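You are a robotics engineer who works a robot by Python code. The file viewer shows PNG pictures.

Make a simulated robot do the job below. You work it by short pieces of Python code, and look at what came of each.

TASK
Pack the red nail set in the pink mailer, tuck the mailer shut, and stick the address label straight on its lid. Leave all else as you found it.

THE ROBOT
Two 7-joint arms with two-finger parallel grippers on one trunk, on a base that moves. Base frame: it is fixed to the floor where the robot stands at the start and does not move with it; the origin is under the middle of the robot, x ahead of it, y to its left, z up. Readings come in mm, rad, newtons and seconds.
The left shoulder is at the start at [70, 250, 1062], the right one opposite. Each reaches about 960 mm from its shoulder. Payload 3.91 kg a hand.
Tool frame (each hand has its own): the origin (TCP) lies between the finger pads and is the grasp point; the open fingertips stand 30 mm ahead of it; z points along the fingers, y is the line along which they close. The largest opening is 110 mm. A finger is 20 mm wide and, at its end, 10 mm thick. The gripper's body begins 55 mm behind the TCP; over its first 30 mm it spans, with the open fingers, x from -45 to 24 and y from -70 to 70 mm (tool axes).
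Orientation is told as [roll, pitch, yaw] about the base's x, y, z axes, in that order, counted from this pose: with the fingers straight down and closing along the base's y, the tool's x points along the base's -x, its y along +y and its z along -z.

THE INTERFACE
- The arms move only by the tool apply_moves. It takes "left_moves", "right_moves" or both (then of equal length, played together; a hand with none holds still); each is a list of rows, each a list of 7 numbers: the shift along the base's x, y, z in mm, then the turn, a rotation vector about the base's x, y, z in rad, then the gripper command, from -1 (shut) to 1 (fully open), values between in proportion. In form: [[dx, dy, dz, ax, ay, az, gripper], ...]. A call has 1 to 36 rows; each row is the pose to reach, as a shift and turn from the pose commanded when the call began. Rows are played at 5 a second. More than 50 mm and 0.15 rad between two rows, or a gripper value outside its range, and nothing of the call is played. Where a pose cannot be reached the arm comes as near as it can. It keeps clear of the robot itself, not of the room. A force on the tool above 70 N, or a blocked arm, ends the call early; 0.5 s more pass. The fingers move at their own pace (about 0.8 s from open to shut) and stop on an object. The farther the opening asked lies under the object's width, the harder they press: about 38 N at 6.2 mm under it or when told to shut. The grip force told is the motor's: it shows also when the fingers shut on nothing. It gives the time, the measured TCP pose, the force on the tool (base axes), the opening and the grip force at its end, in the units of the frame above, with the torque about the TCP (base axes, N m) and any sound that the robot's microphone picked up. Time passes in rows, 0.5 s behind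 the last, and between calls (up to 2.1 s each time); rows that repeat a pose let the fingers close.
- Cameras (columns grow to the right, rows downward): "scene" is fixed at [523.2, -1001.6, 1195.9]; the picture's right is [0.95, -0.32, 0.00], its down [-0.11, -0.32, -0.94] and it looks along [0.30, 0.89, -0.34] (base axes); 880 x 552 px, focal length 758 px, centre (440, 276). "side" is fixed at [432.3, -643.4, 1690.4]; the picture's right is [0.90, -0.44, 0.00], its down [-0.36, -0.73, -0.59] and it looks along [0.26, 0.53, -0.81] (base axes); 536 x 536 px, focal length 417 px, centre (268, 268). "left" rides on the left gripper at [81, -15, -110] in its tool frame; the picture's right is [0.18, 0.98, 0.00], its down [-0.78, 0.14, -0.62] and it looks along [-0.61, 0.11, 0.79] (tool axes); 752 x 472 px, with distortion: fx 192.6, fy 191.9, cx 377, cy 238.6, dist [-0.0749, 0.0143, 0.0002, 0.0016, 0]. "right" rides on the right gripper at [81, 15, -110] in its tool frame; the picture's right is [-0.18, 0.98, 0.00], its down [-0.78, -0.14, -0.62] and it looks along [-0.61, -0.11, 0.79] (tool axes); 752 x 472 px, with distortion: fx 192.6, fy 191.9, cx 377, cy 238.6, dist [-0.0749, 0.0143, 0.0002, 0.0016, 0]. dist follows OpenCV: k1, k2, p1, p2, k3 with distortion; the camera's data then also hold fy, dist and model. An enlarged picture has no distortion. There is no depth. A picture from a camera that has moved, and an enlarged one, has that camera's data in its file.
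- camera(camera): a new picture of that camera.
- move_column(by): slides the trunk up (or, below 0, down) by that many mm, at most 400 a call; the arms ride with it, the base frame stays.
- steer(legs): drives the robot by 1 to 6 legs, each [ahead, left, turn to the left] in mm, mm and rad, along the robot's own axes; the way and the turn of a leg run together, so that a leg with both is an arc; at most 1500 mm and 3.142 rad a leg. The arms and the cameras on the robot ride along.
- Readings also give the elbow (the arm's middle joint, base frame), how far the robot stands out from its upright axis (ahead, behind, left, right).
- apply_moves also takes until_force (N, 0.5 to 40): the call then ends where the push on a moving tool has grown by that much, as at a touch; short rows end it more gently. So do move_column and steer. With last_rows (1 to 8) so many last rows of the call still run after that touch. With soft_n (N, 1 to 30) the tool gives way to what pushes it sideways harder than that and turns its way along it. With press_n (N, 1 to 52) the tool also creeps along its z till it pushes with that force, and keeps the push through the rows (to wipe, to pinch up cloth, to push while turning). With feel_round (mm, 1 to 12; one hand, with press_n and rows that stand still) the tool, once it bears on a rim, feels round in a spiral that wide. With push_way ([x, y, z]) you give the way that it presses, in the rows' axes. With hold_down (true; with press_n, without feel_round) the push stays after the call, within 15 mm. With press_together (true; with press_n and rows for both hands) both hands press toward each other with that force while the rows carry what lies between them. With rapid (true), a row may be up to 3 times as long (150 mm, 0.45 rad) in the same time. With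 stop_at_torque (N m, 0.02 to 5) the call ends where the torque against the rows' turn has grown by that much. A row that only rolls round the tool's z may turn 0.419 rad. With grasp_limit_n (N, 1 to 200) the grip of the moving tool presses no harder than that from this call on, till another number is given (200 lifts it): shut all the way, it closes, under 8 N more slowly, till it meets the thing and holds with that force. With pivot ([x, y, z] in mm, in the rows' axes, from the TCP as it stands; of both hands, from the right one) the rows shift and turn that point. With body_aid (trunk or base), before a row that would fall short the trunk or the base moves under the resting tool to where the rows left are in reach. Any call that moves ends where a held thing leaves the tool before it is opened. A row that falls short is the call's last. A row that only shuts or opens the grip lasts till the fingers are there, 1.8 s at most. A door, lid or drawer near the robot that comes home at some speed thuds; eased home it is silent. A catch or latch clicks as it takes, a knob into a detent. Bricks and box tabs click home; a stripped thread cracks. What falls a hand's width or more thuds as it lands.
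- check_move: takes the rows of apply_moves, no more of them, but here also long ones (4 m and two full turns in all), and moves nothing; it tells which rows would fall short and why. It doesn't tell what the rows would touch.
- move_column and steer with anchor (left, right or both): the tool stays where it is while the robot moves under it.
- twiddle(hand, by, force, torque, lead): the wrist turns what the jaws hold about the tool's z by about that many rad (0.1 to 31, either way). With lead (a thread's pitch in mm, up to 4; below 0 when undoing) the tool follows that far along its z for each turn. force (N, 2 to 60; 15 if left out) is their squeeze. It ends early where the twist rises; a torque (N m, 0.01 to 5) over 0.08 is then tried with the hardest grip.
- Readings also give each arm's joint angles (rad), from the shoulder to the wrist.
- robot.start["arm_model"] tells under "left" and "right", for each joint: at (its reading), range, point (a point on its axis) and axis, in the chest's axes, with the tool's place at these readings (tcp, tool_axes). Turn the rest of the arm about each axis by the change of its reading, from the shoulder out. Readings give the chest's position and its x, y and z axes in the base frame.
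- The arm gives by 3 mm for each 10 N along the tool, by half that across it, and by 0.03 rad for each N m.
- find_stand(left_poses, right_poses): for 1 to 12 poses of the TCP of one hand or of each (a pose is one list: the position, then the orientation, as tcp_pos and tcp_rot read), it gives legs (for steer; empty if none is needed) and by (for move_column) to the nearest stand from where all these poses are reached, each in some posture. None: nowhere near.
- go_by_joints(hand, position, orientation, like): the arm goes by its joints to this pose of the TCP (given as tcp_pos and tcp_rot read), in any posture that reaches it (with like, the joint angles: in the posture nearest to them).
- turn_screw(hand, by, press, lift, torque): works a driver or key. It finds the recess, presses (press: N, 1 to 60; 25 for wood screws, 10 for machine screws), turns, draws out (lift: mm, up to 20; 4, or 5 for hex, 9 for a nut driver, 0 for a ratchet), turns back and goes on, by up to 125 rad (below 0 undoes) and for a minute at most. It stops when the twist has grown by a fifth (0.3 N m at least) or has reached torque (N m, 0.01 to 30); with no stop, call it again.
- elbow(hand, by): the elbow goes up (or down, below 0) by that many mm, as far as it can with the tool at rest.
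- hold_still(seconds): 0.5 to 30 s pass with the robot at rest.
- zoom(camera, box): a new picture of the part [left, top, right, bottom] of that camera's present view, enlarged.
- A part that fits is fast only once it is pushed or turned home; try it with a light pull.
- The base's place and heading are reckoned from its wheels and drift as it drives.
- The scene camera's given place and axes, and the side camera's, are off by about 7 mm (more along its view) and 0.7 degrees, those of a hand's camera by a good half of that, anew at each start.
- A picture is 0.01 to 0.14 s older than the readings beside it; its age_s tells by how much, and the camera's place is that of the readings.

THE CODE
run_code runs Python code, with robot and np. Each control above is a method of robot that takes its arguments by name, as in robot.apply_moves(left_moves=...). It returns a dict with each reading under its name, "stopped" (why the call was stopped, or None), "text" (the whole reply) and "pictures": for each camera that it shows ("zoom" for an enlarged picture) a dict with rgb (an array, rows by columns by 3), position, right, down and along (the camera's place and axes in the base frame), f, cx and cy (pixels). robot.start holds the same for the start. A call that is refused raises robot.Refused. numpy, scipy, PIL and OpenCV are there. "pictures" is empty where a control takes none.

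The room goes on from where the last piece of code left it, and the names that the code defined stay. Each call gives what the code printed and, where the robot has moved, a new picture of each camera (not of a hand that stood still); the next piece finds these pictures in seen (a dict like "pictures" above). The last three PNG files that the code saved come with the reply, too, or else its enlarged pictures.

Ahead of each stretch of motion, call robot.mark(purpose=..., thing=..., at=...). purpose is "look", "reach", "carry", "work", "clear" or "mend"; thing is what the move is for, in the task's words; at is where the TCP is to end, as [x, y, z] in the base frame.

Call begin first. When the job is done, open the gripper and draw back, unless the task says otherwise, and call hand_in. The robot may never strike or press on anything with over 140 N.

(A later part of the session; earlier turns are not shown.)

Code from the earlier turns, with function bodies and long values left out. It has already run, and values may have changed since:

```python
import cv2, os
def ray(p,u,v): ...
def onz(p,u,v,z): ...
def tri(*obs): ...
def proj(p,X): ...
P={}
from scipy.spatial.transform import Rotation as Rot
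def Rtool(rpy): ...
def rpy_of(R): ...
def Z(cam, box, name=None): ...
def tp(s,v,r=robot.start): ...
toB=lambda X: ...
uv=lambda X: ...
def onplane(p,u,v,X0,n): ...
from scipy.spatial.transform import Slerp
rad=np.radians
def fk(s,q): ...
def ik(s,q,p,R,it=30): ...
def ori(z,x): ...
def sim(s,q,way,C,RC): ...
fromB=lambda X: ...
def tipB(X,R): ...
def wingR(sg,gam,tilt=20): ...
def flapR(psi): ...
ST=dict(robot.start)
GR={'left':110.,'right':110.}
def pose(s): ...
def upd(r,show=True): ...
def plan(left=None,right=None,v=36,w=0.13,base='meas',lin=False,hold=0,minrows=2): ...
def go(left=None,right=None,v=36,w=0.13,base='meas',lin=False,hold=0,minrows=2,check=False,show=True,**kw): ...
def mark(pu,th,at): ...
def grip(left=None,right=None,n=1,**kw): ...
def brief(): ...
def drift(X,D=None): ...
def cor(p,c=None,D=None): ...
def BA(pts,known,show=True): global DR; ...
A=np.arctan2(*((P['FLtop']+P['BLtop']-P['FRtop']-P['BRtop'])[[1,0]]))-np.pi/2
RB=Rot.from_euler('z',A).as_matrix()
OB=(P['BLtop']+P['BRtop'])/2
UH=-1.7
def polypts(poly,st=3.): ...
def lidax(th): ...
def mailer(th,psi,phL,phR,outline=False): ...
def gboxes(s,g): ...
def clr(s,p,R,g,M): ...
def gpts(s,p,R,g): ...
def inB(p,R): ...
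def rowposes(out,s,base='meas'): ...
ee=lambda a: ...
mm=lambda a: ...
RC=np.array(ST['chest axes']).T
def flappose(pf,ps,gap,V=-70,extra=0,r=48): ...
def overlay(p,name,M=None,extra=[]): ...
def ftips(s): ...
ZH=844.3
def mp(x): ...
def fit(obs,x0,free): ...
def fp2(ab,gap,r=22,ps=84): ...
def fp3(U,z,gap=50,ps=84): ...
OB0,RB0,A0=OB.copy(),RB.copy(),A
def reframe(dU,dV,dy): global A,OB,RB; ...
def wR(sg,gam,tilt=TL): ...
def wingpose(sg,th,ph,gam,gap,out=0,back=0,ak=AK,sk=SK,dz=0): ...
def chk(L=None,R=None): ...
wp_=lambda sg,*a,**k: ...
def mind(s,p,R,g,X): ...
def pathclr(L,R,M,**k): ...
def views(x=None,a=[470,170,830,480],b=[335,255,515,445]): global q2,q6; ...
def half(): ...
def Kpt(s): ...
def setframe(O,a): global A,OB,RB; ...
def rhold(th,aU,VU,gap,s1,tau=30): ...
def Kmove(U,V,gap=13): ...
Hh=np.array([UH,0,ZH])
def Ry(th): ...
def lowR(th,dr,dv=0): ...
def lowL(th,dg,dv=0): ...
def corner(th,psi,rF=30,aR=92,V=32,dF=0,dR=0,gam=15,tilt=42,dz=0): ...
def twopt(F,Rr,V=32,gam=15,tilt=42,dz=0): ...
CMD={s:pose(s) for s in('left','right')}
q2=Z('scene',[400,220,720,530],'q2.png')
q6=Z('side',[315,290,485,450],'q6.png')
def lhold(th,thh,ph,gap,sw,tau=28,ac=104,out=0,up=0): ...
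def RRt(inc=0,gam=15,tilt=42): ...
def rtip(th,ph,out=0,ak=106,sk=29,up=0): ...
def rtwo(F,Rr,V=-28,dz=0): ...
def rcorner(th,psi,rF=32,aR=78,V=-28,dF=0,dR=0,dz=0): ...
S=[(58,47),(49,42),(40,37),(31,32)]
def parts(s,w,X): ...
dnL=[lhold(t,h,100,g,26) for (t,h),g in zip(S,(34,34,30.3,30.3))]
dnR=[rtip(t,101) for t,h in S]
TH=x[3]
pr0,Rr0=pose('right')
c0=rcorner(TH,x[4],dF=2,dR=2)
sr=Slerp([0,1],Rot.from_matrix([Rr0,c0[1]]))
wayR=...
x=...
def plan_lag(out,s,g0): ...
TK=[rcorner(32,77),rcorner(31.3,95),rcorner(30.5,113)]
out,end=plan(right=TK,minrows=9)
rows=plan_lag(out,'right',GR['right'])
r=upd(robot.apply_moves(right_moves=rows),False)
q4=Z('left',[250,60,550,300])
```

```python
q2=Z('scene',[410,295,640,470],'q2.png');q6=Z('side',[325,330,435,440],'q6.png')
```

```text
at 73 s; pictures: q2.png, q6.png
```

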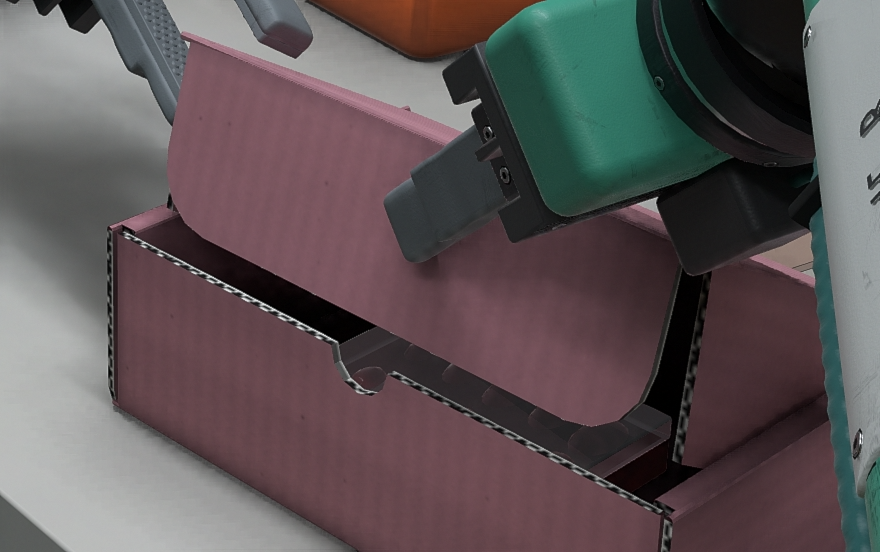

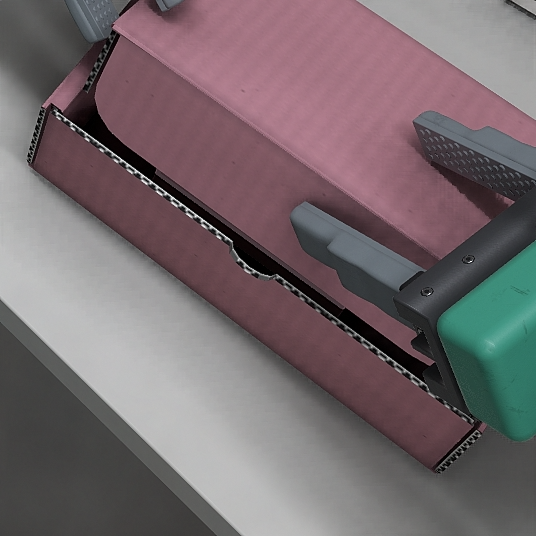

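```python
x=fit([(q2,'FLtop',110,227),(q2,'FLbot',114,403),(q2,'FRtop',668,519),(q2,'lidL',183,35),(q6,'FLtop',43,107),(q6,'FLbot',29,167),(q6,'FRbot',438,474),(q6,'FRtop',483,432),(q6,'lidL',113,26),(q2,('fL','fR'),300,288),(q2,('fL','fR'),500,388),(q6,('fL','fR'),160,168),(q6,('fL','fR'),345,309)],[0,0,0,30,108,90,90],[0,1,2,3,4])
def lineUZ(*obs):
    A_=[];b=[]
    for p,u,v in obs:
        o,d=ray(cor(p),u,v);o=toB(o);d=RB.T@d;n=np.array([d[2],-d[0]]);n/=np.linalg.norm(n);A_.append(n);b.append(n@o[[0,2]])
    return np.linalg.lstsq(np.array(A_),np.array(b),rcond=None)[0]
reframe(*x[:3])
e=lineUZ((q2,400,338),(q6,252,238));w_=lineUZ((q2,420,386),(q6,300,296));c_=lineUZ((q2,400,122),(q6,280,150));print('flap edge',e,np.hypot(*(e-[UH,ZH])),'wall top mid',w_,np.hypot(*(w_-[UH,ZH])),'crease',c_)
def contacts():
    p,R=inB(*pose('right'));g=ST['right_grip_width']+1;return [p+29.3*R[:,2]-9.3*R[:,0]+sg*g/2*R[:,1] for sg in(-1,1)]
Fc,Rc=contacts();a,w=lidax(x[3]);print(Fc,Rc,(Fc-Hh)@a,(Fc-Hh)@w,(Rc-Hh)@a,(Rc-Hh)@w)
X=x.copy()
```

```text
fit [  4.68  -1.17   0.25  29.03 104.23  90.    90.  ] res [-0.28 -0.05 -0.5  -0.38  1.05  0.23 -0.07 -0.13  0.38  0.33 -0.14 -0.89 -0.02  0.41 -0.36  0.39 -0.   -0.4   0.2   0.44  0.65 -0.96]
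flap edge [-135.07  854.53] 133.76589316486576 wall top mid [-139.64  846.17] 137.95006813627325 crease [-123.69  913.56]
[-129.77  -18.03  882.07] [-72.81 -33.58 886.3 ] 130.3136214301214 29.122509002898585 82.5538811342084 -2.2123129749332295
at 73 s; pictures: none, as the robot has not moved
```

```python
Vm=(Fc[1]+Rc[1])/2
def rt(th,F,Rr):
    a,w=lidax(th);return rtwo(Hh+F[0]*a+F[1]*w,Hh+Rr[0]*a+Rr[1]*w,Vm)
w0=rt(X[3],(130.3,29.1),(82.55,-2.2));print(w0[0]-pose('right')[0],w0[2])
TK=[rt(27.6,(127.3,26.5),(83.2,-1.2)),rt(24.3,(127.6,25),(83.2,-1.0)),rt(21,(128,24),(83.2,-1.0))]
print([w[2] for w in TK],clr('left',*inB(*pose('left')),30,mailer(21,108,90,90)))
r=go(right=TK,v=3.2,w=0.03,until_force=6,show=False);brief();print([l for l in r['text'].split('\n') if 'sound' in l or 'heard' in l or 'click' in l])
views((21.5,108,90,90),a=[400,270,720,530],b=[315,290,485,450])
```

```text
[0.07 0.06 0.03] 58.108309057198845
[np.float64(52.914933174119696), np.float64(52.26755012479763), np.float64(52.11319958151313)] lid 4.9 tip- | flap 17.2 tip- | wL 1.2 tip- | wR 179.2 tip+ | tray 18.3 tip-
rows 6
right err [0.74 0.58 2.52] [-0.03 -0.41  0.1 ] stopped None
left tcp [765.2, -317.6, 899.6] rot [1.084, -0.56, -2.786] F [1.1, 0.2, 0.2] M [0.02, 0.03, 0.02] w 29.9 gf 0.0 
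   q [1.129, 0.476, -1.129, 1.506, 2.115, -1.04, -2.021] elbow [438.4, 52.2, 917.1]
right tcp [807.0, -472.7, 899.6] rot [0.223, 0.861, -1.256] F [-1.1, -0.7, 4.6] M [0.13, -0.26, 0.11] w 53.4 gf 4.6 
   q [1.211, 1.004, -1.216, 1.827, -1.239, 0.915, -0.866] elbow [611.1, -933.7, 990.9]
[]
at 75 s; pictures: scene, right, side, q2.png, q6.png
```

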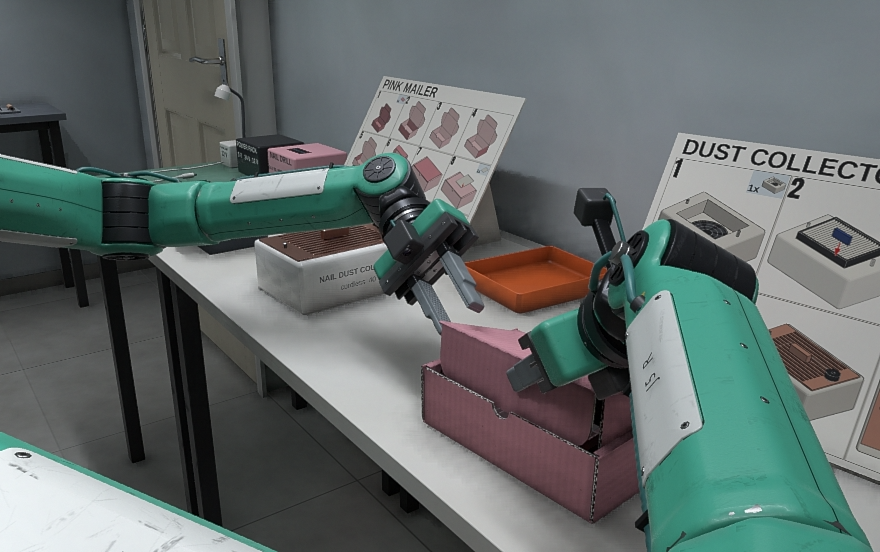

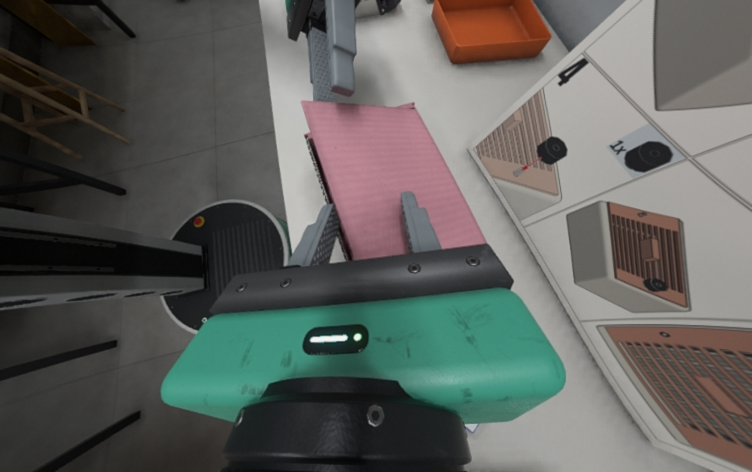

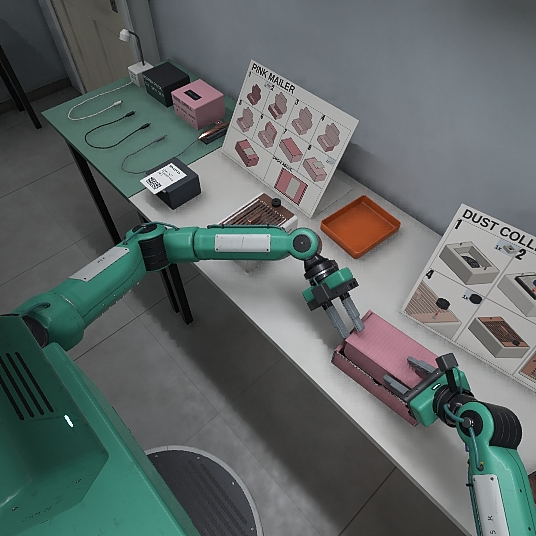

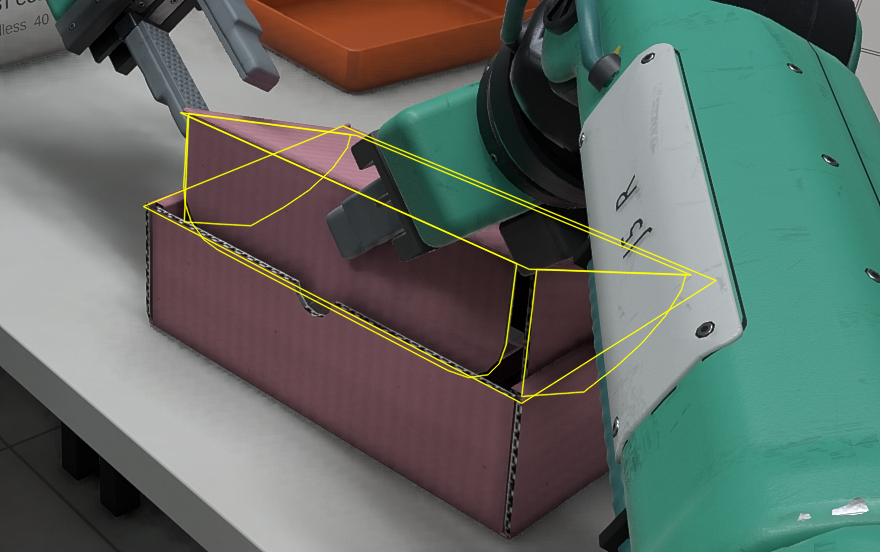

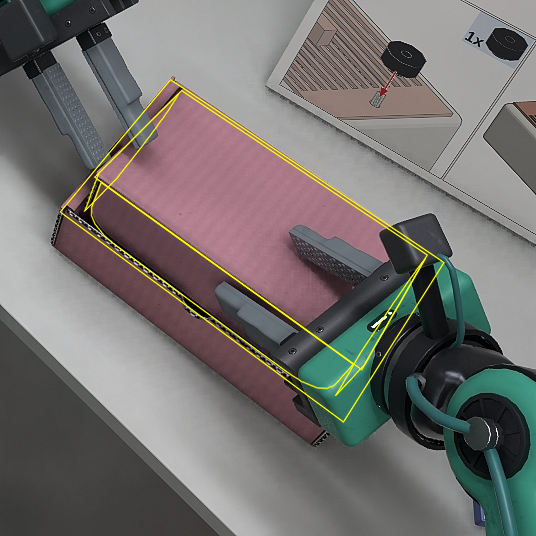

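```python
zb=Z('side',[268,160,316,210],'zb.png')
LA=np.arctan2(*((P['labBR']+P['labBL']-P['labFR']-P['labFL'])[[1,0]]));RL=Rot.from_euler('z',LA).as_matrix();LF=(P['labFR']+P['labFL'])/2;print(np.degrees(LA),LF,np.degrees(A))
def labpose(off,depth,dz=0,gap=30):
    R=RL@Rot.from_euler('z',rad(off)).as_matrix()@ori([1,0,0],[0,1,0]);return (LF+RL@[depth,0,dz]-30*R[:,2],R,gap)
pl0,Rl0=pose('left');C=np.array(ST['chest position'])
uv=lambda X:np.array(X)@RB0
for off in(0,-10):
    g=labpose(off,-35);sl=Slerp([0,1],Rot.from_matrix([Rl0,g[1]]))
    put=tipB([-112,0,860],Rot.from_euler('y',rad(8)).as_matrix()@Rot.from_euler('z',rad(off)).as_matrix()@ori([1,0,0],[0,1,0]))
    W=[(pl0+RB@[-3,35,12],Rl0,30),(RB0@[560,-380,935],sl(.55).as_matrix(),30),(RB0@[520,-150,915],sl(1).as_matrix(),30),(RB0@[510,90,872],g[1],30),g,labpose(off,14),(RB0@[490,140,900],g[1],0),(RB0@[470,-250,910],put[1],0),(put[0]+[0,0,35],put[1],0),(*put,0)]
    print(off,uv(pl0));chk(W)
    sim('left',ST['left_joint angles'],[(str(i),w[0],w[1]) for i,w in enumerate(W)],C,RC)
```

```text
17.56743288309761 [499.15 324.64 854.6 ] 23.308125780703268
0 [ 640.54 -525.46  899.6 ]
left hand would fall short: row 8, 9, 10 (row 8: joint 4 at its end (1 is at the shoulder); short by 167.0 mm and 0.087 rad; another posture of the arm reaches the last pose; with body_aid the robot looks for a place from which the rows are in reach)
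left 0 [ 1.08  0.53 -1.04  1.55  2.1  -1.11 -2.01] 0.0 elbow [419. -59. 909.]
left 1 [ 0.82  0.97 -0.96  2.36  0.53 -0.75 -0.67] 0.0 elbow [286.  73. 910.]
left 2 [-0.01  1.38 -0.5   2.48 -0.62 -1.02  0.18] 0.0 elbow [119. 145. 981.]
left 3 [-0.14  1.93 -0.84  2.02 -1.21 -1.06  1.36] 0.0 elbow [ 133.  134. 1189.]
left 4 [-0.15  1.89 -0.89  1.81 -1.36 -1.06  1.58] 0.0 elbow [ 132.  138. 1175.]
left 5 [-0.14  1.79 -0.73  1.73 -1.38 -0.88  1.55] 0.0 elbow [ 128.  147. 1138.]
left 6 [-0.07  2.03 -0.97  1.96 -1.3  -1.09  1.56] 0.0 elbow [ 125.  120. 1226.]
left 7 [ 0.12  0.88 -0.67  2.51 -0.53 -1.42 -0.43] 0.275 elbow [150.  54. 805.]
left 8 [ 0.58 -0.24 -1.07  1.68 -0.9  -1.52 -0.56] 0.17 elbow [ 321. -358.  750.]
left 9 [ 0.57 -0.2  -1.12  1.64 -0.9  -1.5  -0.47] 0.0 elbow [ 318. -344.  744.]
-10 [ 640.54 -525.46  899.6 ]
left hand would fall short: row 8, 9, 10 (row 8: joint 4 at its end (1 is at the shoulder); short by 137.0 mm and 0.07 rad; another posture of the arm reaches the last pose; with body_aid the robot looks for a place from which the rows are in reach)
left 0 [ 1.08  0.53 -1.04  1.55  2.1  -1.11 -2.01] 0.0 elbow [419. -59. 909.]
left 1 [ 0.82  1.   -0.95  2.32  0.69 -0.62 -0.81] 0.0 elbow [279.  80. 917.]
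left 2 [-0.47  1.25  0.05  2.44 -0.59 -0.64  0.09] 0.0 elbow [ 64. 134. 944.]
left 3 [-0.7   0.87  0.67  1.94 -0.7   0.26  0.17] 0.0 elbow [-45.  69. 867.]
left 4 [-0.58  0.85  0.71  1.69 -0.69  0.5   0.12] 0.0 elbow [-24.  63. 844.]
left 5 [-0.43  0.91  0.57  1.61 -0.71  0.46  0.13] 0.0 elbow [ 20.  77. 844.]
left 6 [-0.72  0.86  0.82  1.87 -0.76  0.41  0.28] 0.0 elbow [-52.  67. 869.]
left 7 [-1.15  2.24  0.41  2.51 -0.45 -1.65  0.62] 0.269 elbow [ 341.   63. 1152.]
left 8 [-1.15  2.57  1.09  2.17  0.3  -2.01  0.81] 1.522 elbow [ 421.  -45. 1197.]
left 9 [-1.15  2.57  1.03  2.16  0.26 -2.01  0.87] 1.584 elbow [ 421.  -44. 1196.]
at 75 s; pictures: scene, side, zb.png
```

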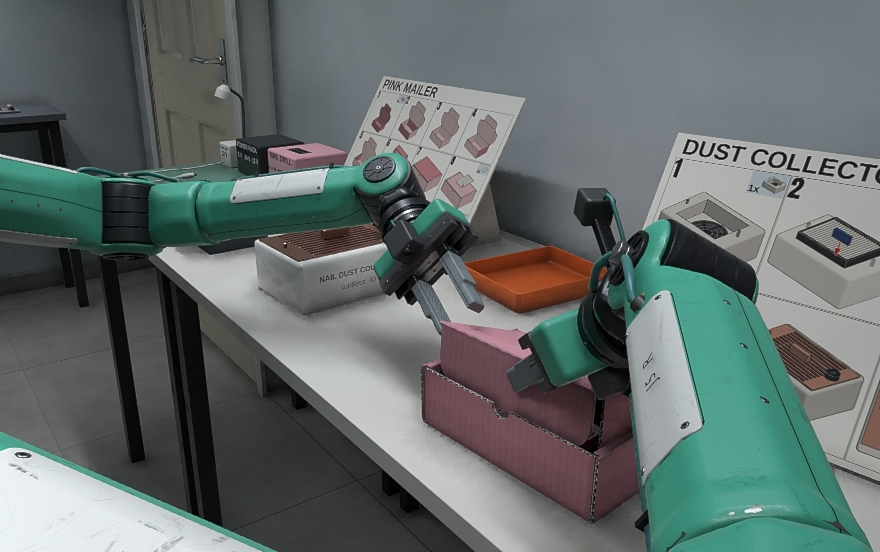

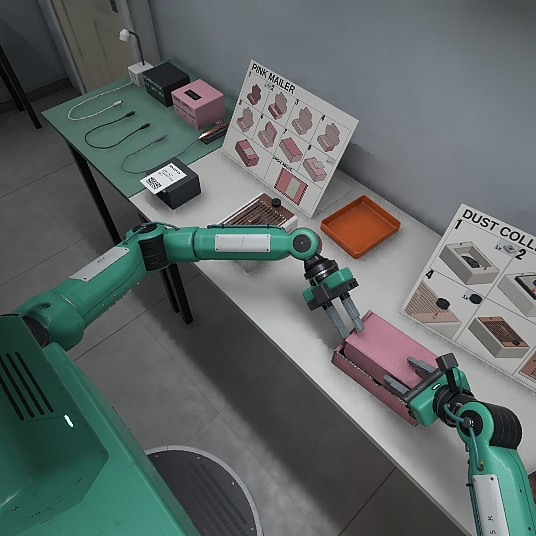

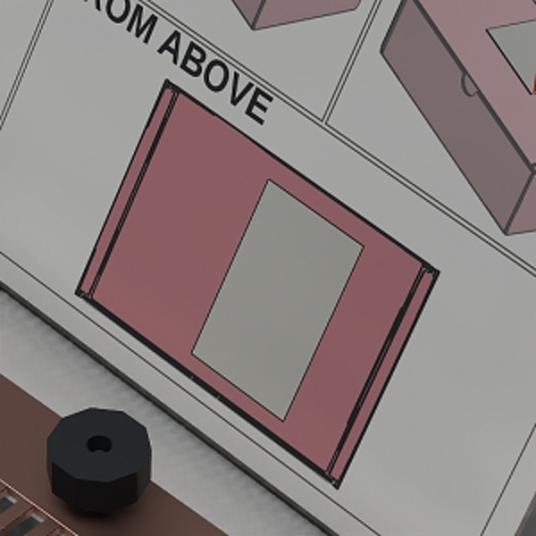

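```python
Hm=cv2.getPerspectiveTransform(np.float32([(166,80),(439,273),(338,489),(75,293)]),np.float32([(0,109),(0,-109),(-140,-109),(-140,109)]))
print(cv2.perspectiveTransform(np.float32([[(268,180),(364,246),(284,421),(191,353)]]),Hm))
for off in(0,):
    g=labpose(off,-35);sl=Slerp([0,1],Rot.from_matrix([Rl0,g[1]]))
    put=tipB([-112,-18,860],Rot.from_euler('y',rad(8)).as_matrix()@Rot.from_euler('z',rad(off)).as_matrix()@ori([1,0,0],[0,1,0]))
    W=[(pl0+RB@[-3,35,12],Rl0,30),(RB0@[610,-410,945],sl(.5).as_matrix(),30),(RB0@[585,-200,950],sl(1).as_matrix(),30),(RB0@[520,60,890],g[1],30),g,labpose(off,14),(RB0@[535,150,900],g[1],0),(RB0@[560,0,940],g[1],0),(RB0@[590,-250,945],g[1],0),(RB0@[585,-480,925],put[1],0),(put[0]+[0,0,35],put[1],0),(*put,0)]
    print(off,uv(pl0));chk(W)
    sim('left',ST['left_joint angles'],[(str(i),w[0],w[1]) for i,w in enumerate(W)],C,RC)
Fc,Rc=contacts();print(Fc-Hh,Rc-Hh)
q2=Z('scene',[410,305,640,480],'q2.png');q6=Z('side',[325,330,435,440],'q6.png')
```

```text
[[[ -13.57   18.1 ]
  [ -12.5   -57.74]
  [-126.24  -57.8 ]
  [-126.72   18.27]]]
0 [ 640.54 -525.46  899.6 ]
every row is in reach
left 0 [ 1.08  0.53 -1.04  1.55  2.1  -1.11 -2.01] 0.0 elbow [419. -59. 909.]
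left 1 [ 0.98  0.87 -1.04  2.18  0.75 -0.69 -0.82] 0.0 elbow [334.  47. 922.]
left 2 [ 0.39  1.09 -0.65  2.4  -0.35 -1.06 -0.22] 0.0 elbow [192. 102. 889.]
left 3 [-0.04  1.91 -0.84  2.1  -1.14 -1.    1.25] 0.0 elbow [ 121.  135. 1186.]
left 4 [-0.07  1.87 -0.94  1.81 -1.38 -1.03  1.57] 0.0 elbow [ 122.  140. 1169.]
left 5 [-0.05  1.77 -0.79  1.73 -1.4  -0.85  1.54] 0.0 elbow [ 120.  148. 1132.]
left 6 [-0.01  1.93 -0.88  1.86 -1.31 -0.92  1.54] 0.0 elbow [ 117.  134. 1192.]
left 7 [-0.01  1.88 -0.61  2.21 -0.86 -0.87  0.97] 0.0 elbow [ 121.  139. 1175.]
left 8 [ 0.39  0.85 -0.64  2.39 -0.38 -1.13 -0.42] 0.0 elbow [220.  46. 818.]
left 9 [ 0.57  0.13 -0.98  2.13 -0.7  -1.59 -0.67] 0.0 elbow [ 324. -209.  735.]
left 10 [ 0.64 -0.26 -1.11  1.62 -0.87 -1.55 -0.51] 0.0 elbow [ 335. -365.  763.]
left 11 [ 0.62 -0.22 -1.16  1.58 -0.87 -1.53 -0.43] 0.0 elbow [ 332. -353.  756.]
[-127.65  -18.65   25.7 ] [-75.66 -32.61  33.54]
at 75 s; pictures: scene, side, q2.png, q6.png
```

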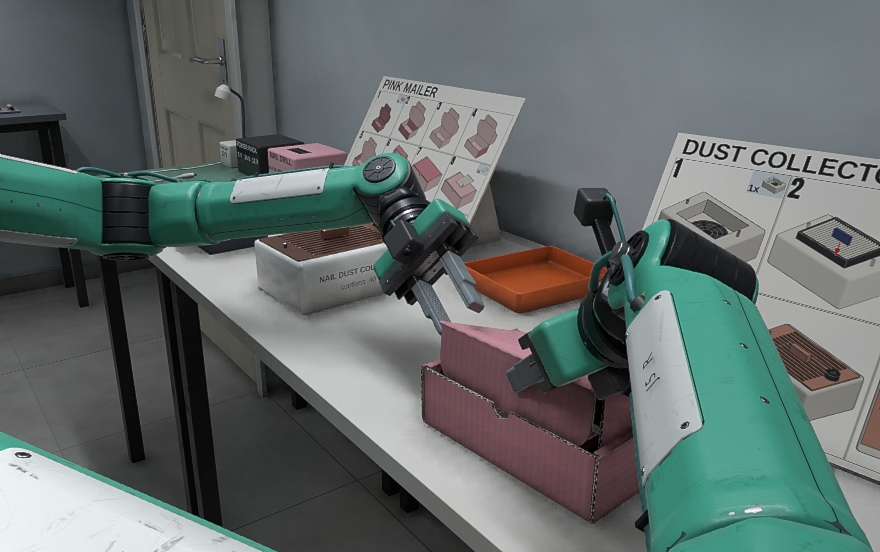

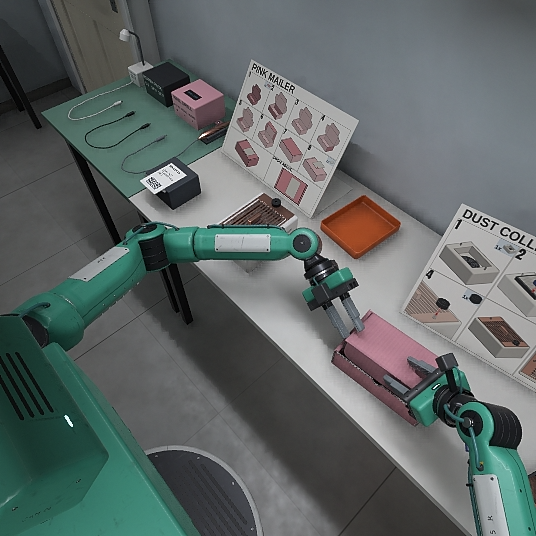

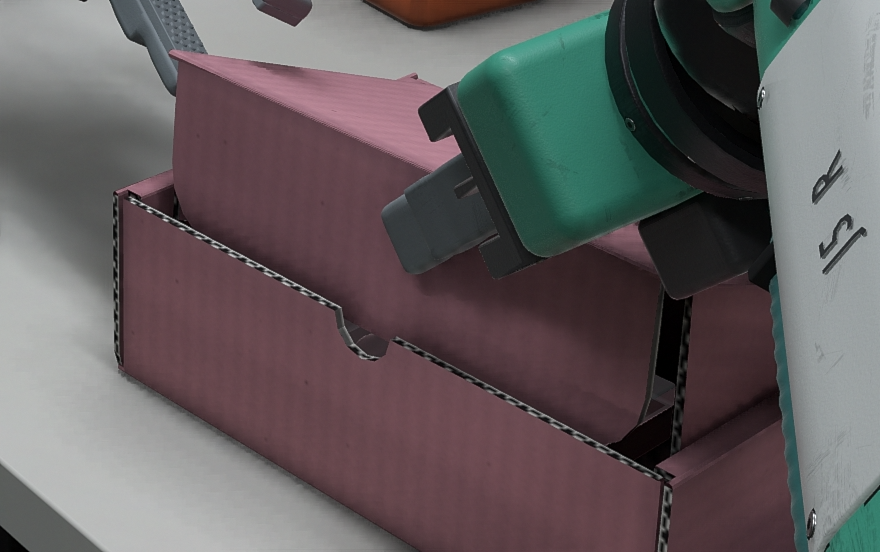

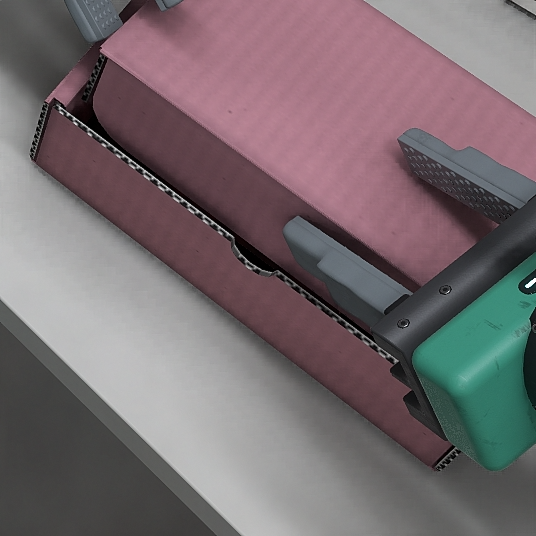

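```python
reframe(1.2,0,-0.1)
Fc,Rc=contacts();Vm=(Fc[1]+Rc[1])/2
def boxpts(corners,z0,z1,st=8):
    c=np.array(corners)[:,:2];o=[]
    for s_ in np.linspace(0,1,int(np.linalg.norm(c[1]-c[0])/st)+2):
        for t_ in np.linspace(0,1,int(np.linalg.norm(c[2]-c[0])/st)+2):
            xy=c[0]+s_*(c[1]-c[0])+t_*(c[2]-c[0]);o+=[[*xy,z] for z in(np.linspace(z0,z1,8) if s_ in(0,1) or t_ in(0,1) else [z1])]
    return np.array(o)
OBST={'dc':boxpts([P['dcFL']+RL@[-8,12,0],P['dcFR']+RL@[-8,-12,0],P['dcBL']+RL@[8,12,0]],782,877),'disp':boxpts([LF+RL@[24,-62,0],LF+RL@[24,62,0],LF+RL@[143,-62,0]],782,856),'label':boxpts([P['labFL'],P['labFR'],P['labBL']],855,855.1,4)}
obstB=lambda ks=('dc','disp','label'):{k:toB(OBST[k]) for k in ks}
wayL=W[:5]
wayR=[rt(19.5,(128,24),(83.2,-1.0)),rt(15.5,(129,24),(83.2,-1.0)),rtwo(Hh+[-146,0,10],Hh+83.2*lidax(12.5)[0]-lidax(12.5)[1],Vm),rtwo(Hh+[-150,0,-2],Hh+83.2*lidax(5)[0]-lidax(5)[1],Vm),rtwo(Hh+[-150,0,-5],Hh+83.2*lidax(3)[0]-lidax(3)[1],Vm)]
for w,t in zip(wayR,[(19.5,110),(15.5,106),(12.5,101),(5,95),(3,92)]): print(round(w[2]),clr('right',*inB(w[0],w[1]),w[2],mailer(*t,90,90)))
assert pathclr(wayL,None,dict(mailer(20,108,90,90),**obstB()),v=40)>3
mark('work','pink mailer lid',wayR[-1][0])
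r=go(wayL,wayR,v=40,show=False);brief();print([l for l in r['text'].split('\n') if 'sound' in l or 'heard' in l or 'click' in l],uv(ST['left_elbow']))
views((3.5,92,90,90),a=[400,290,720,540],b=[315,290,485,450])
```

```text
52 lid 0.8 tip+ | flap 0.3 tip- | wL 102.6 tip- | wR 17.3 dark | tray 16.7 tip-
53 lid 0.7 tip+ | flap 0.1 tip- | wL 102.6 tip- | wR 17.6 dark | tray 7.5 tip-
67 lid 0.7 tip+ | flap 12.1 tip- | wL 103.4 tip- | wR 22.4 dark | tray 10.9 tip-
69 lid 0.8 tip+ | flap 13.7 tip- | wL 103.5 tip- | wR 26.2 dark | tray 10.8 tip-
69 lid 0.7 tip+ | flap 13.5 tip- | wL 103.4 tip- | wR 27.3 dark | tray 10.6 tip-
left [19. 42. 58. 69. 68. 65. 65. 63. 58. 58. 69. 82. 72. 51. 47. 47. 44. 39. 36. 51. 86. 68. 44. 30. 35. 38.]
left_lowz [ 77.  88.  97. 103. 108. 111. 113. 114. 113. 112. 110. 108. 106. 103. 100.  98.  94.  87.  77.  66.  55.  43.  32.  20.   9.   3.]
rows 26
left err [ 0.92  0.48 -0.4 ] [ 0.23  0.24 -0.22] stopped None
right err [-0.97  0.32 -1.77] [ 0.04  0.3  -0.38] stopped None
left tcp [438.1, 305.5, 854.2] rot [1.568, 0.005, -1.268] F [-0.4, 0.3, -0.6] M [0.0, 0.0, -0.01] w 29.9 gf 0.0 
   q [0.206, 1.836, -1.127, 1.82, -1.435, -0.939, 1.545] elbow [45.2, 167.3, 1151.2]
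right tcp [793.3, -477.9, 868.3] rot [0.222, 0.867, -1.267] F [0.2, -0.7, 4.2] M [0.1, -0.12, -0.03] w 70.0 gf 0.6 
   q [1.15, 1.028, -1.229, 1.861, -1.265, 0.857, -0.878] elbow [599.2, -941.5, 982.4]
[] [  91.68  147.06 1151.2 ]
at 81 s; pictures: scene, right, left, side, q2.png, q6.png
```

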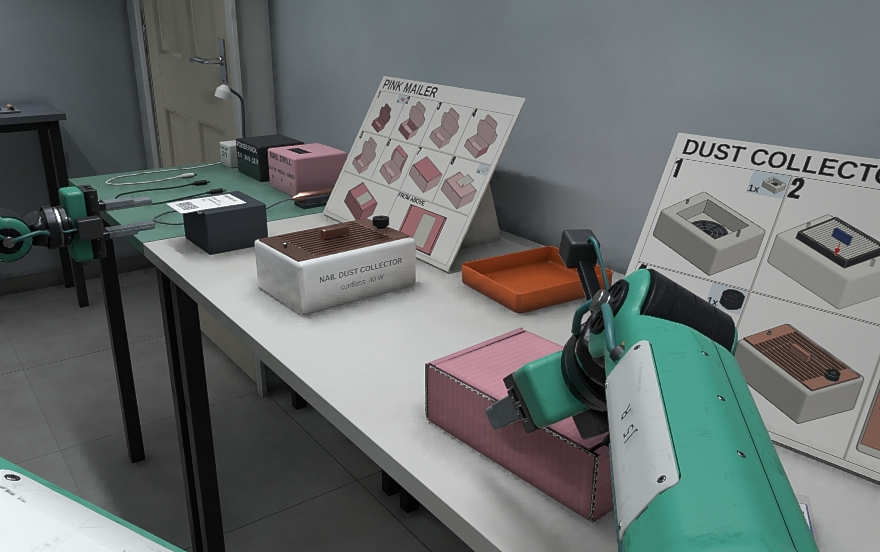

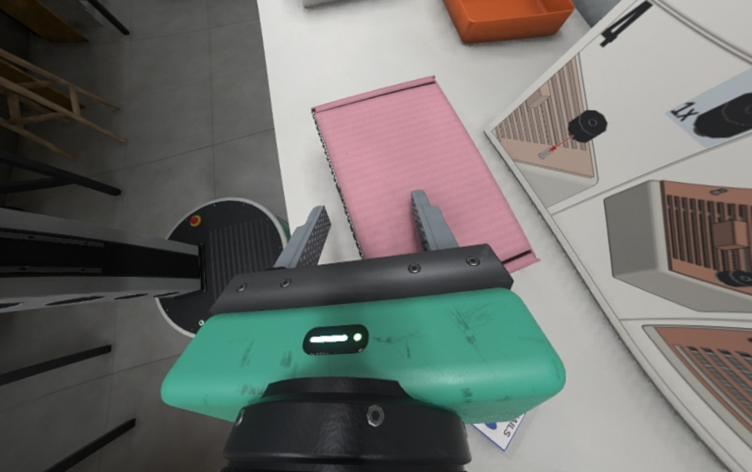

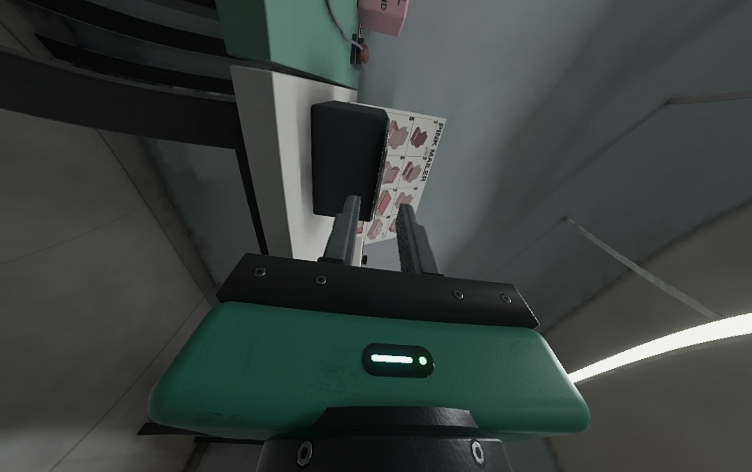

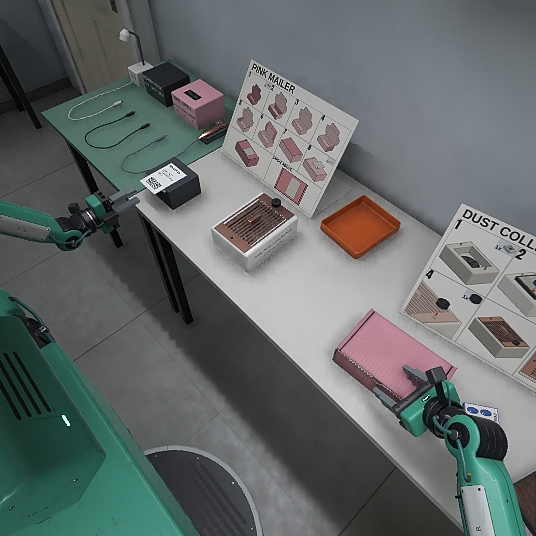

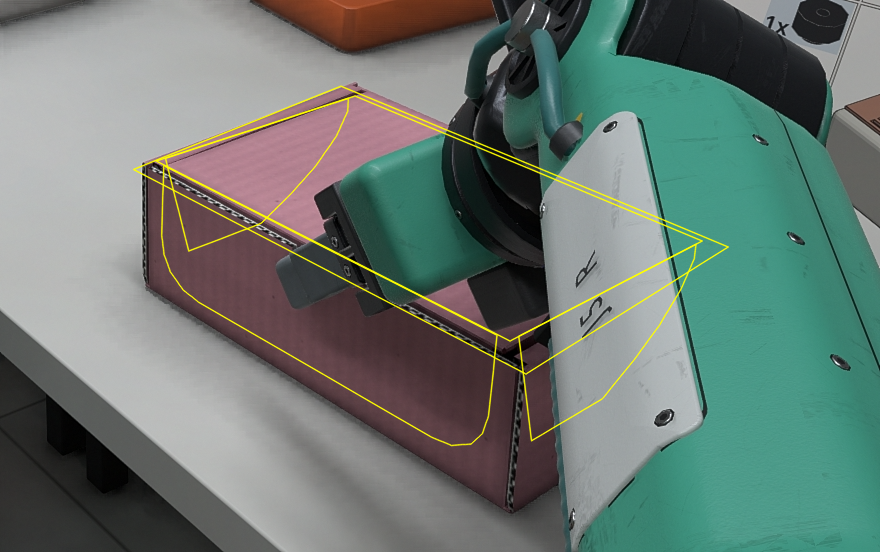

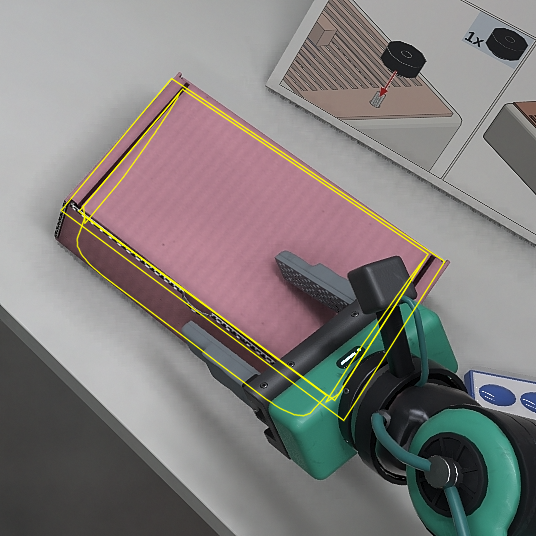

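```python
p,R=pose('right');print(toB(p))
mark('work','pink mailer lid',p-[0,0,3])
r=go(right=[(p-[0,0,5.5],R)],v=1.5,until_force=10,show=False);brief();print([l for l in r['text'].split('\n') if 'sound' in l or 'heard' in l or 'click' in l]);print(toB(pose('right')[0]),contacts()[1]-Hh)
q2=Z('scene',[415,315,625,470],'q2.png')
q3=Z('scene',[100,170,270,260]);overlay(q3,'q3.png',None,ftips('left')+[P[k] for k in('labFL','labFR','labBL','labBR')])
q4=Z('left',[290,90,470,240]);overlay(q4,'q4.png',None,ftips('left')+[P[k] for k in('labFL','labFR')])
```

```text
[-127.02  -40.16  868.3 ]
rows 5
right err [1.8 1.  2.1] [ 0.06 -0.18 -0.05] stopped None
left tcp [436.0, 304.9, 854.4] rot [1.57, 0.005, -1.268] F [1.0, -1.2, -0.1] M [0.0, 0.01, -0.02] w 29.9 gf 0.0 
   q [0.206, 1.838, -1.127, 1.82, -1.435, -0.937, 1.545] elbow [46.2, 167.1, 1151.1]
right tcp [795.1, -476.9, 864.9] rot [0.227, 0.867, -1.264] F [-0.1, 0.9, 5.7] M [0.09, -0.18, 0.0] w 70.0 gf 0.2 
   q [1.141, 1.025, -1.229, 1.855, -1.265, 0.85, -0.888] elbow [605.3, -941.8, 978.6]
[]
[-124.97  -39.95  864.9 ] [-81.34 -34.38   0.21]
at 82 s; pictures: scene, right, side, q2.png, q3.png, q4.png
```

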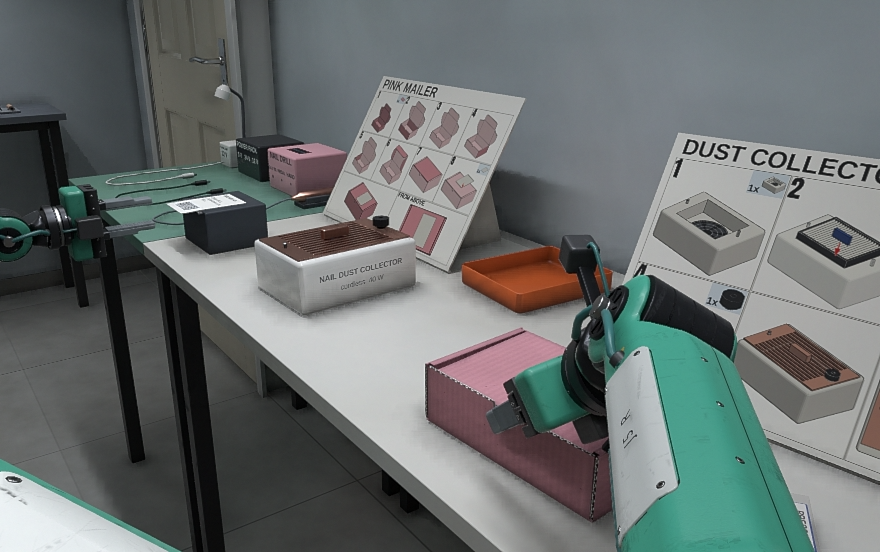

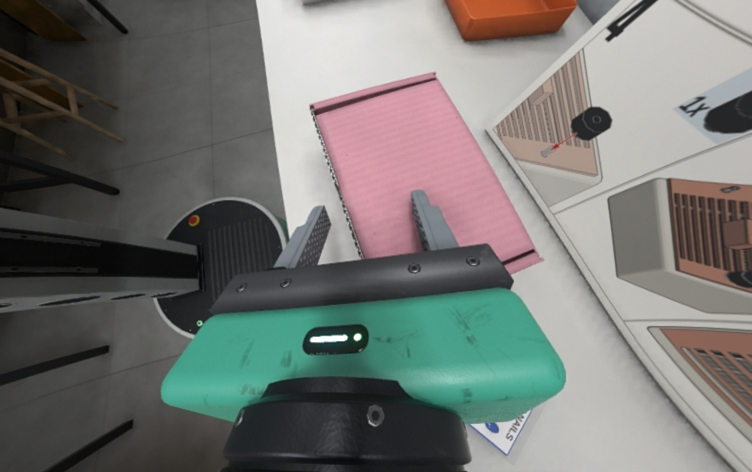

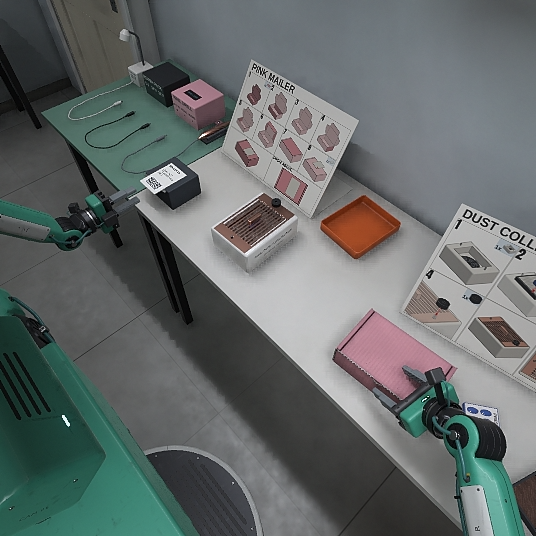

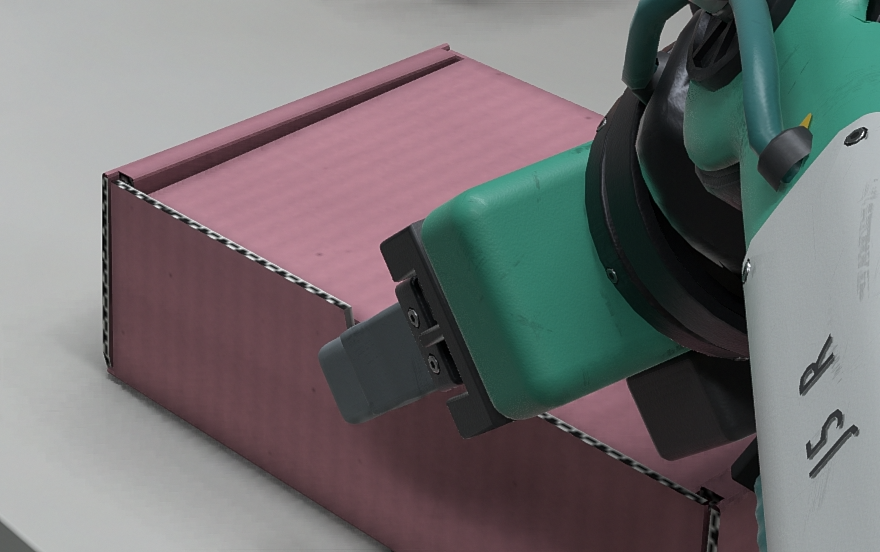

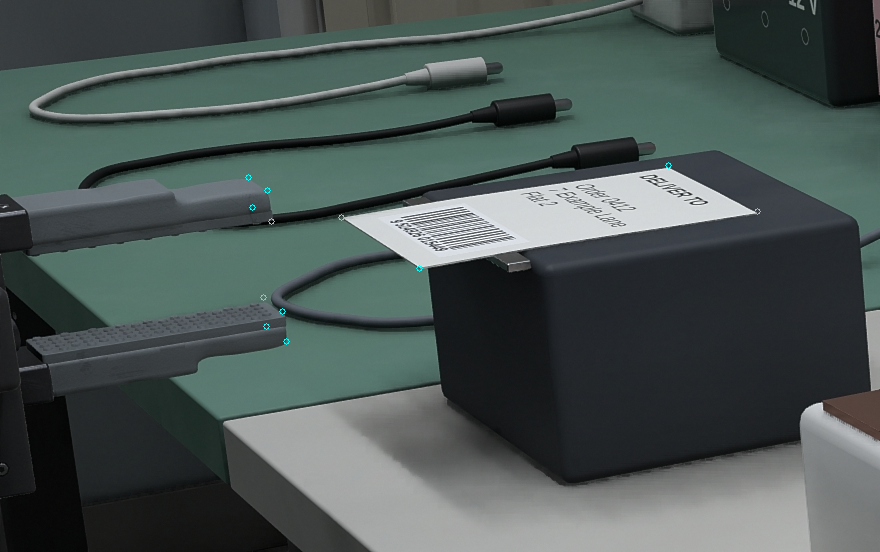

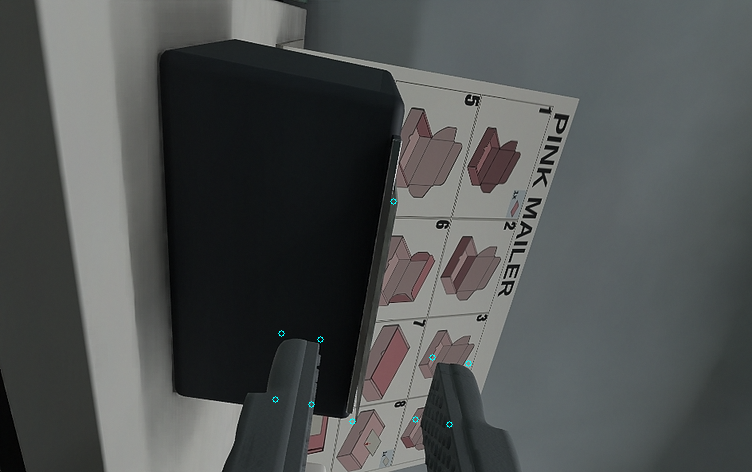

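```python
reframe(4.5,0,-1.0)
Rv=wR(-1,0,89.99);Rv=ori([0,0,-1],[0,1,0])
p,R=pose('right');wait=(*tipB([-35,-112,905],wR(-1,0,75)),0);sr=Slerp([0,1],Rot.from_matrix([R,wait[1]]))
wayR=[(p+RB@[0,-4,28],sr(.1).as_matrix(),68),wait]
wayL=[labpose(0,-24,1.2,26),labpose(0,14,1.2,16)]
pathclr(None,wayR,mailer(0,90,90,90),v=20);assert pathclr(wayL,None,obstB(),v=20)>3
mark('reach','address label',wayL[-1][0])
r=go(wayL,wayR,v=20,show=False);brief()
q2=Z('scene',[410,300,720,530],'q2.png')
q3=Z('scene',[130,175,250,245]);overlay(q3,'q3.png',None,ftips('left'))
q4=Z('left',[310,120,450,260],'q4.png')
```

```text
right [ 9. 20. 26. 34. 43. 50. 54. 57. 58.]
right_lowz [ 60.  76.  87.  97. 106. 113. 118. 120. 121.]
left [31. 15.  8.  7.]
left_lowz [4. 4. 4. 4.]
rows 9
left err [1.6  0.09 0.1 ] [-0.12  0.01  0.07] stopped None
right err [ 0.29 -1.23 -4.78] [-0.22  0.27 -0.01] stopped None
left tcp [485.5, 319.9, 855.9] rot [1.57, -0.002, -1.263] F [1.3, -0.6, 0.1] M [-0.04, -0.01, -0.03] w 15.1 gf 0.0 
   q [0.239, 1.744, -1.018, 1.745, -1.424, -0.792, 1.511] elbow [51.3, 173.8, 1117.8]
right tcp [911.5, -514.5, 929.2] rot [-0.006, 0.26, -1.185] F [-1.0, 0.4, 0.1] M [0.03, 0.01, 0.01] w 0.0 gf 29.4 
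   q [1.539, 0.723, -1.384, 1.33, -1.405, 1.6, -1.045] elbow [680.0, -833.7, 1059.8]
at 85 s; pictures: scene, right, left, side, q2.png, q3.png, q4.png
```

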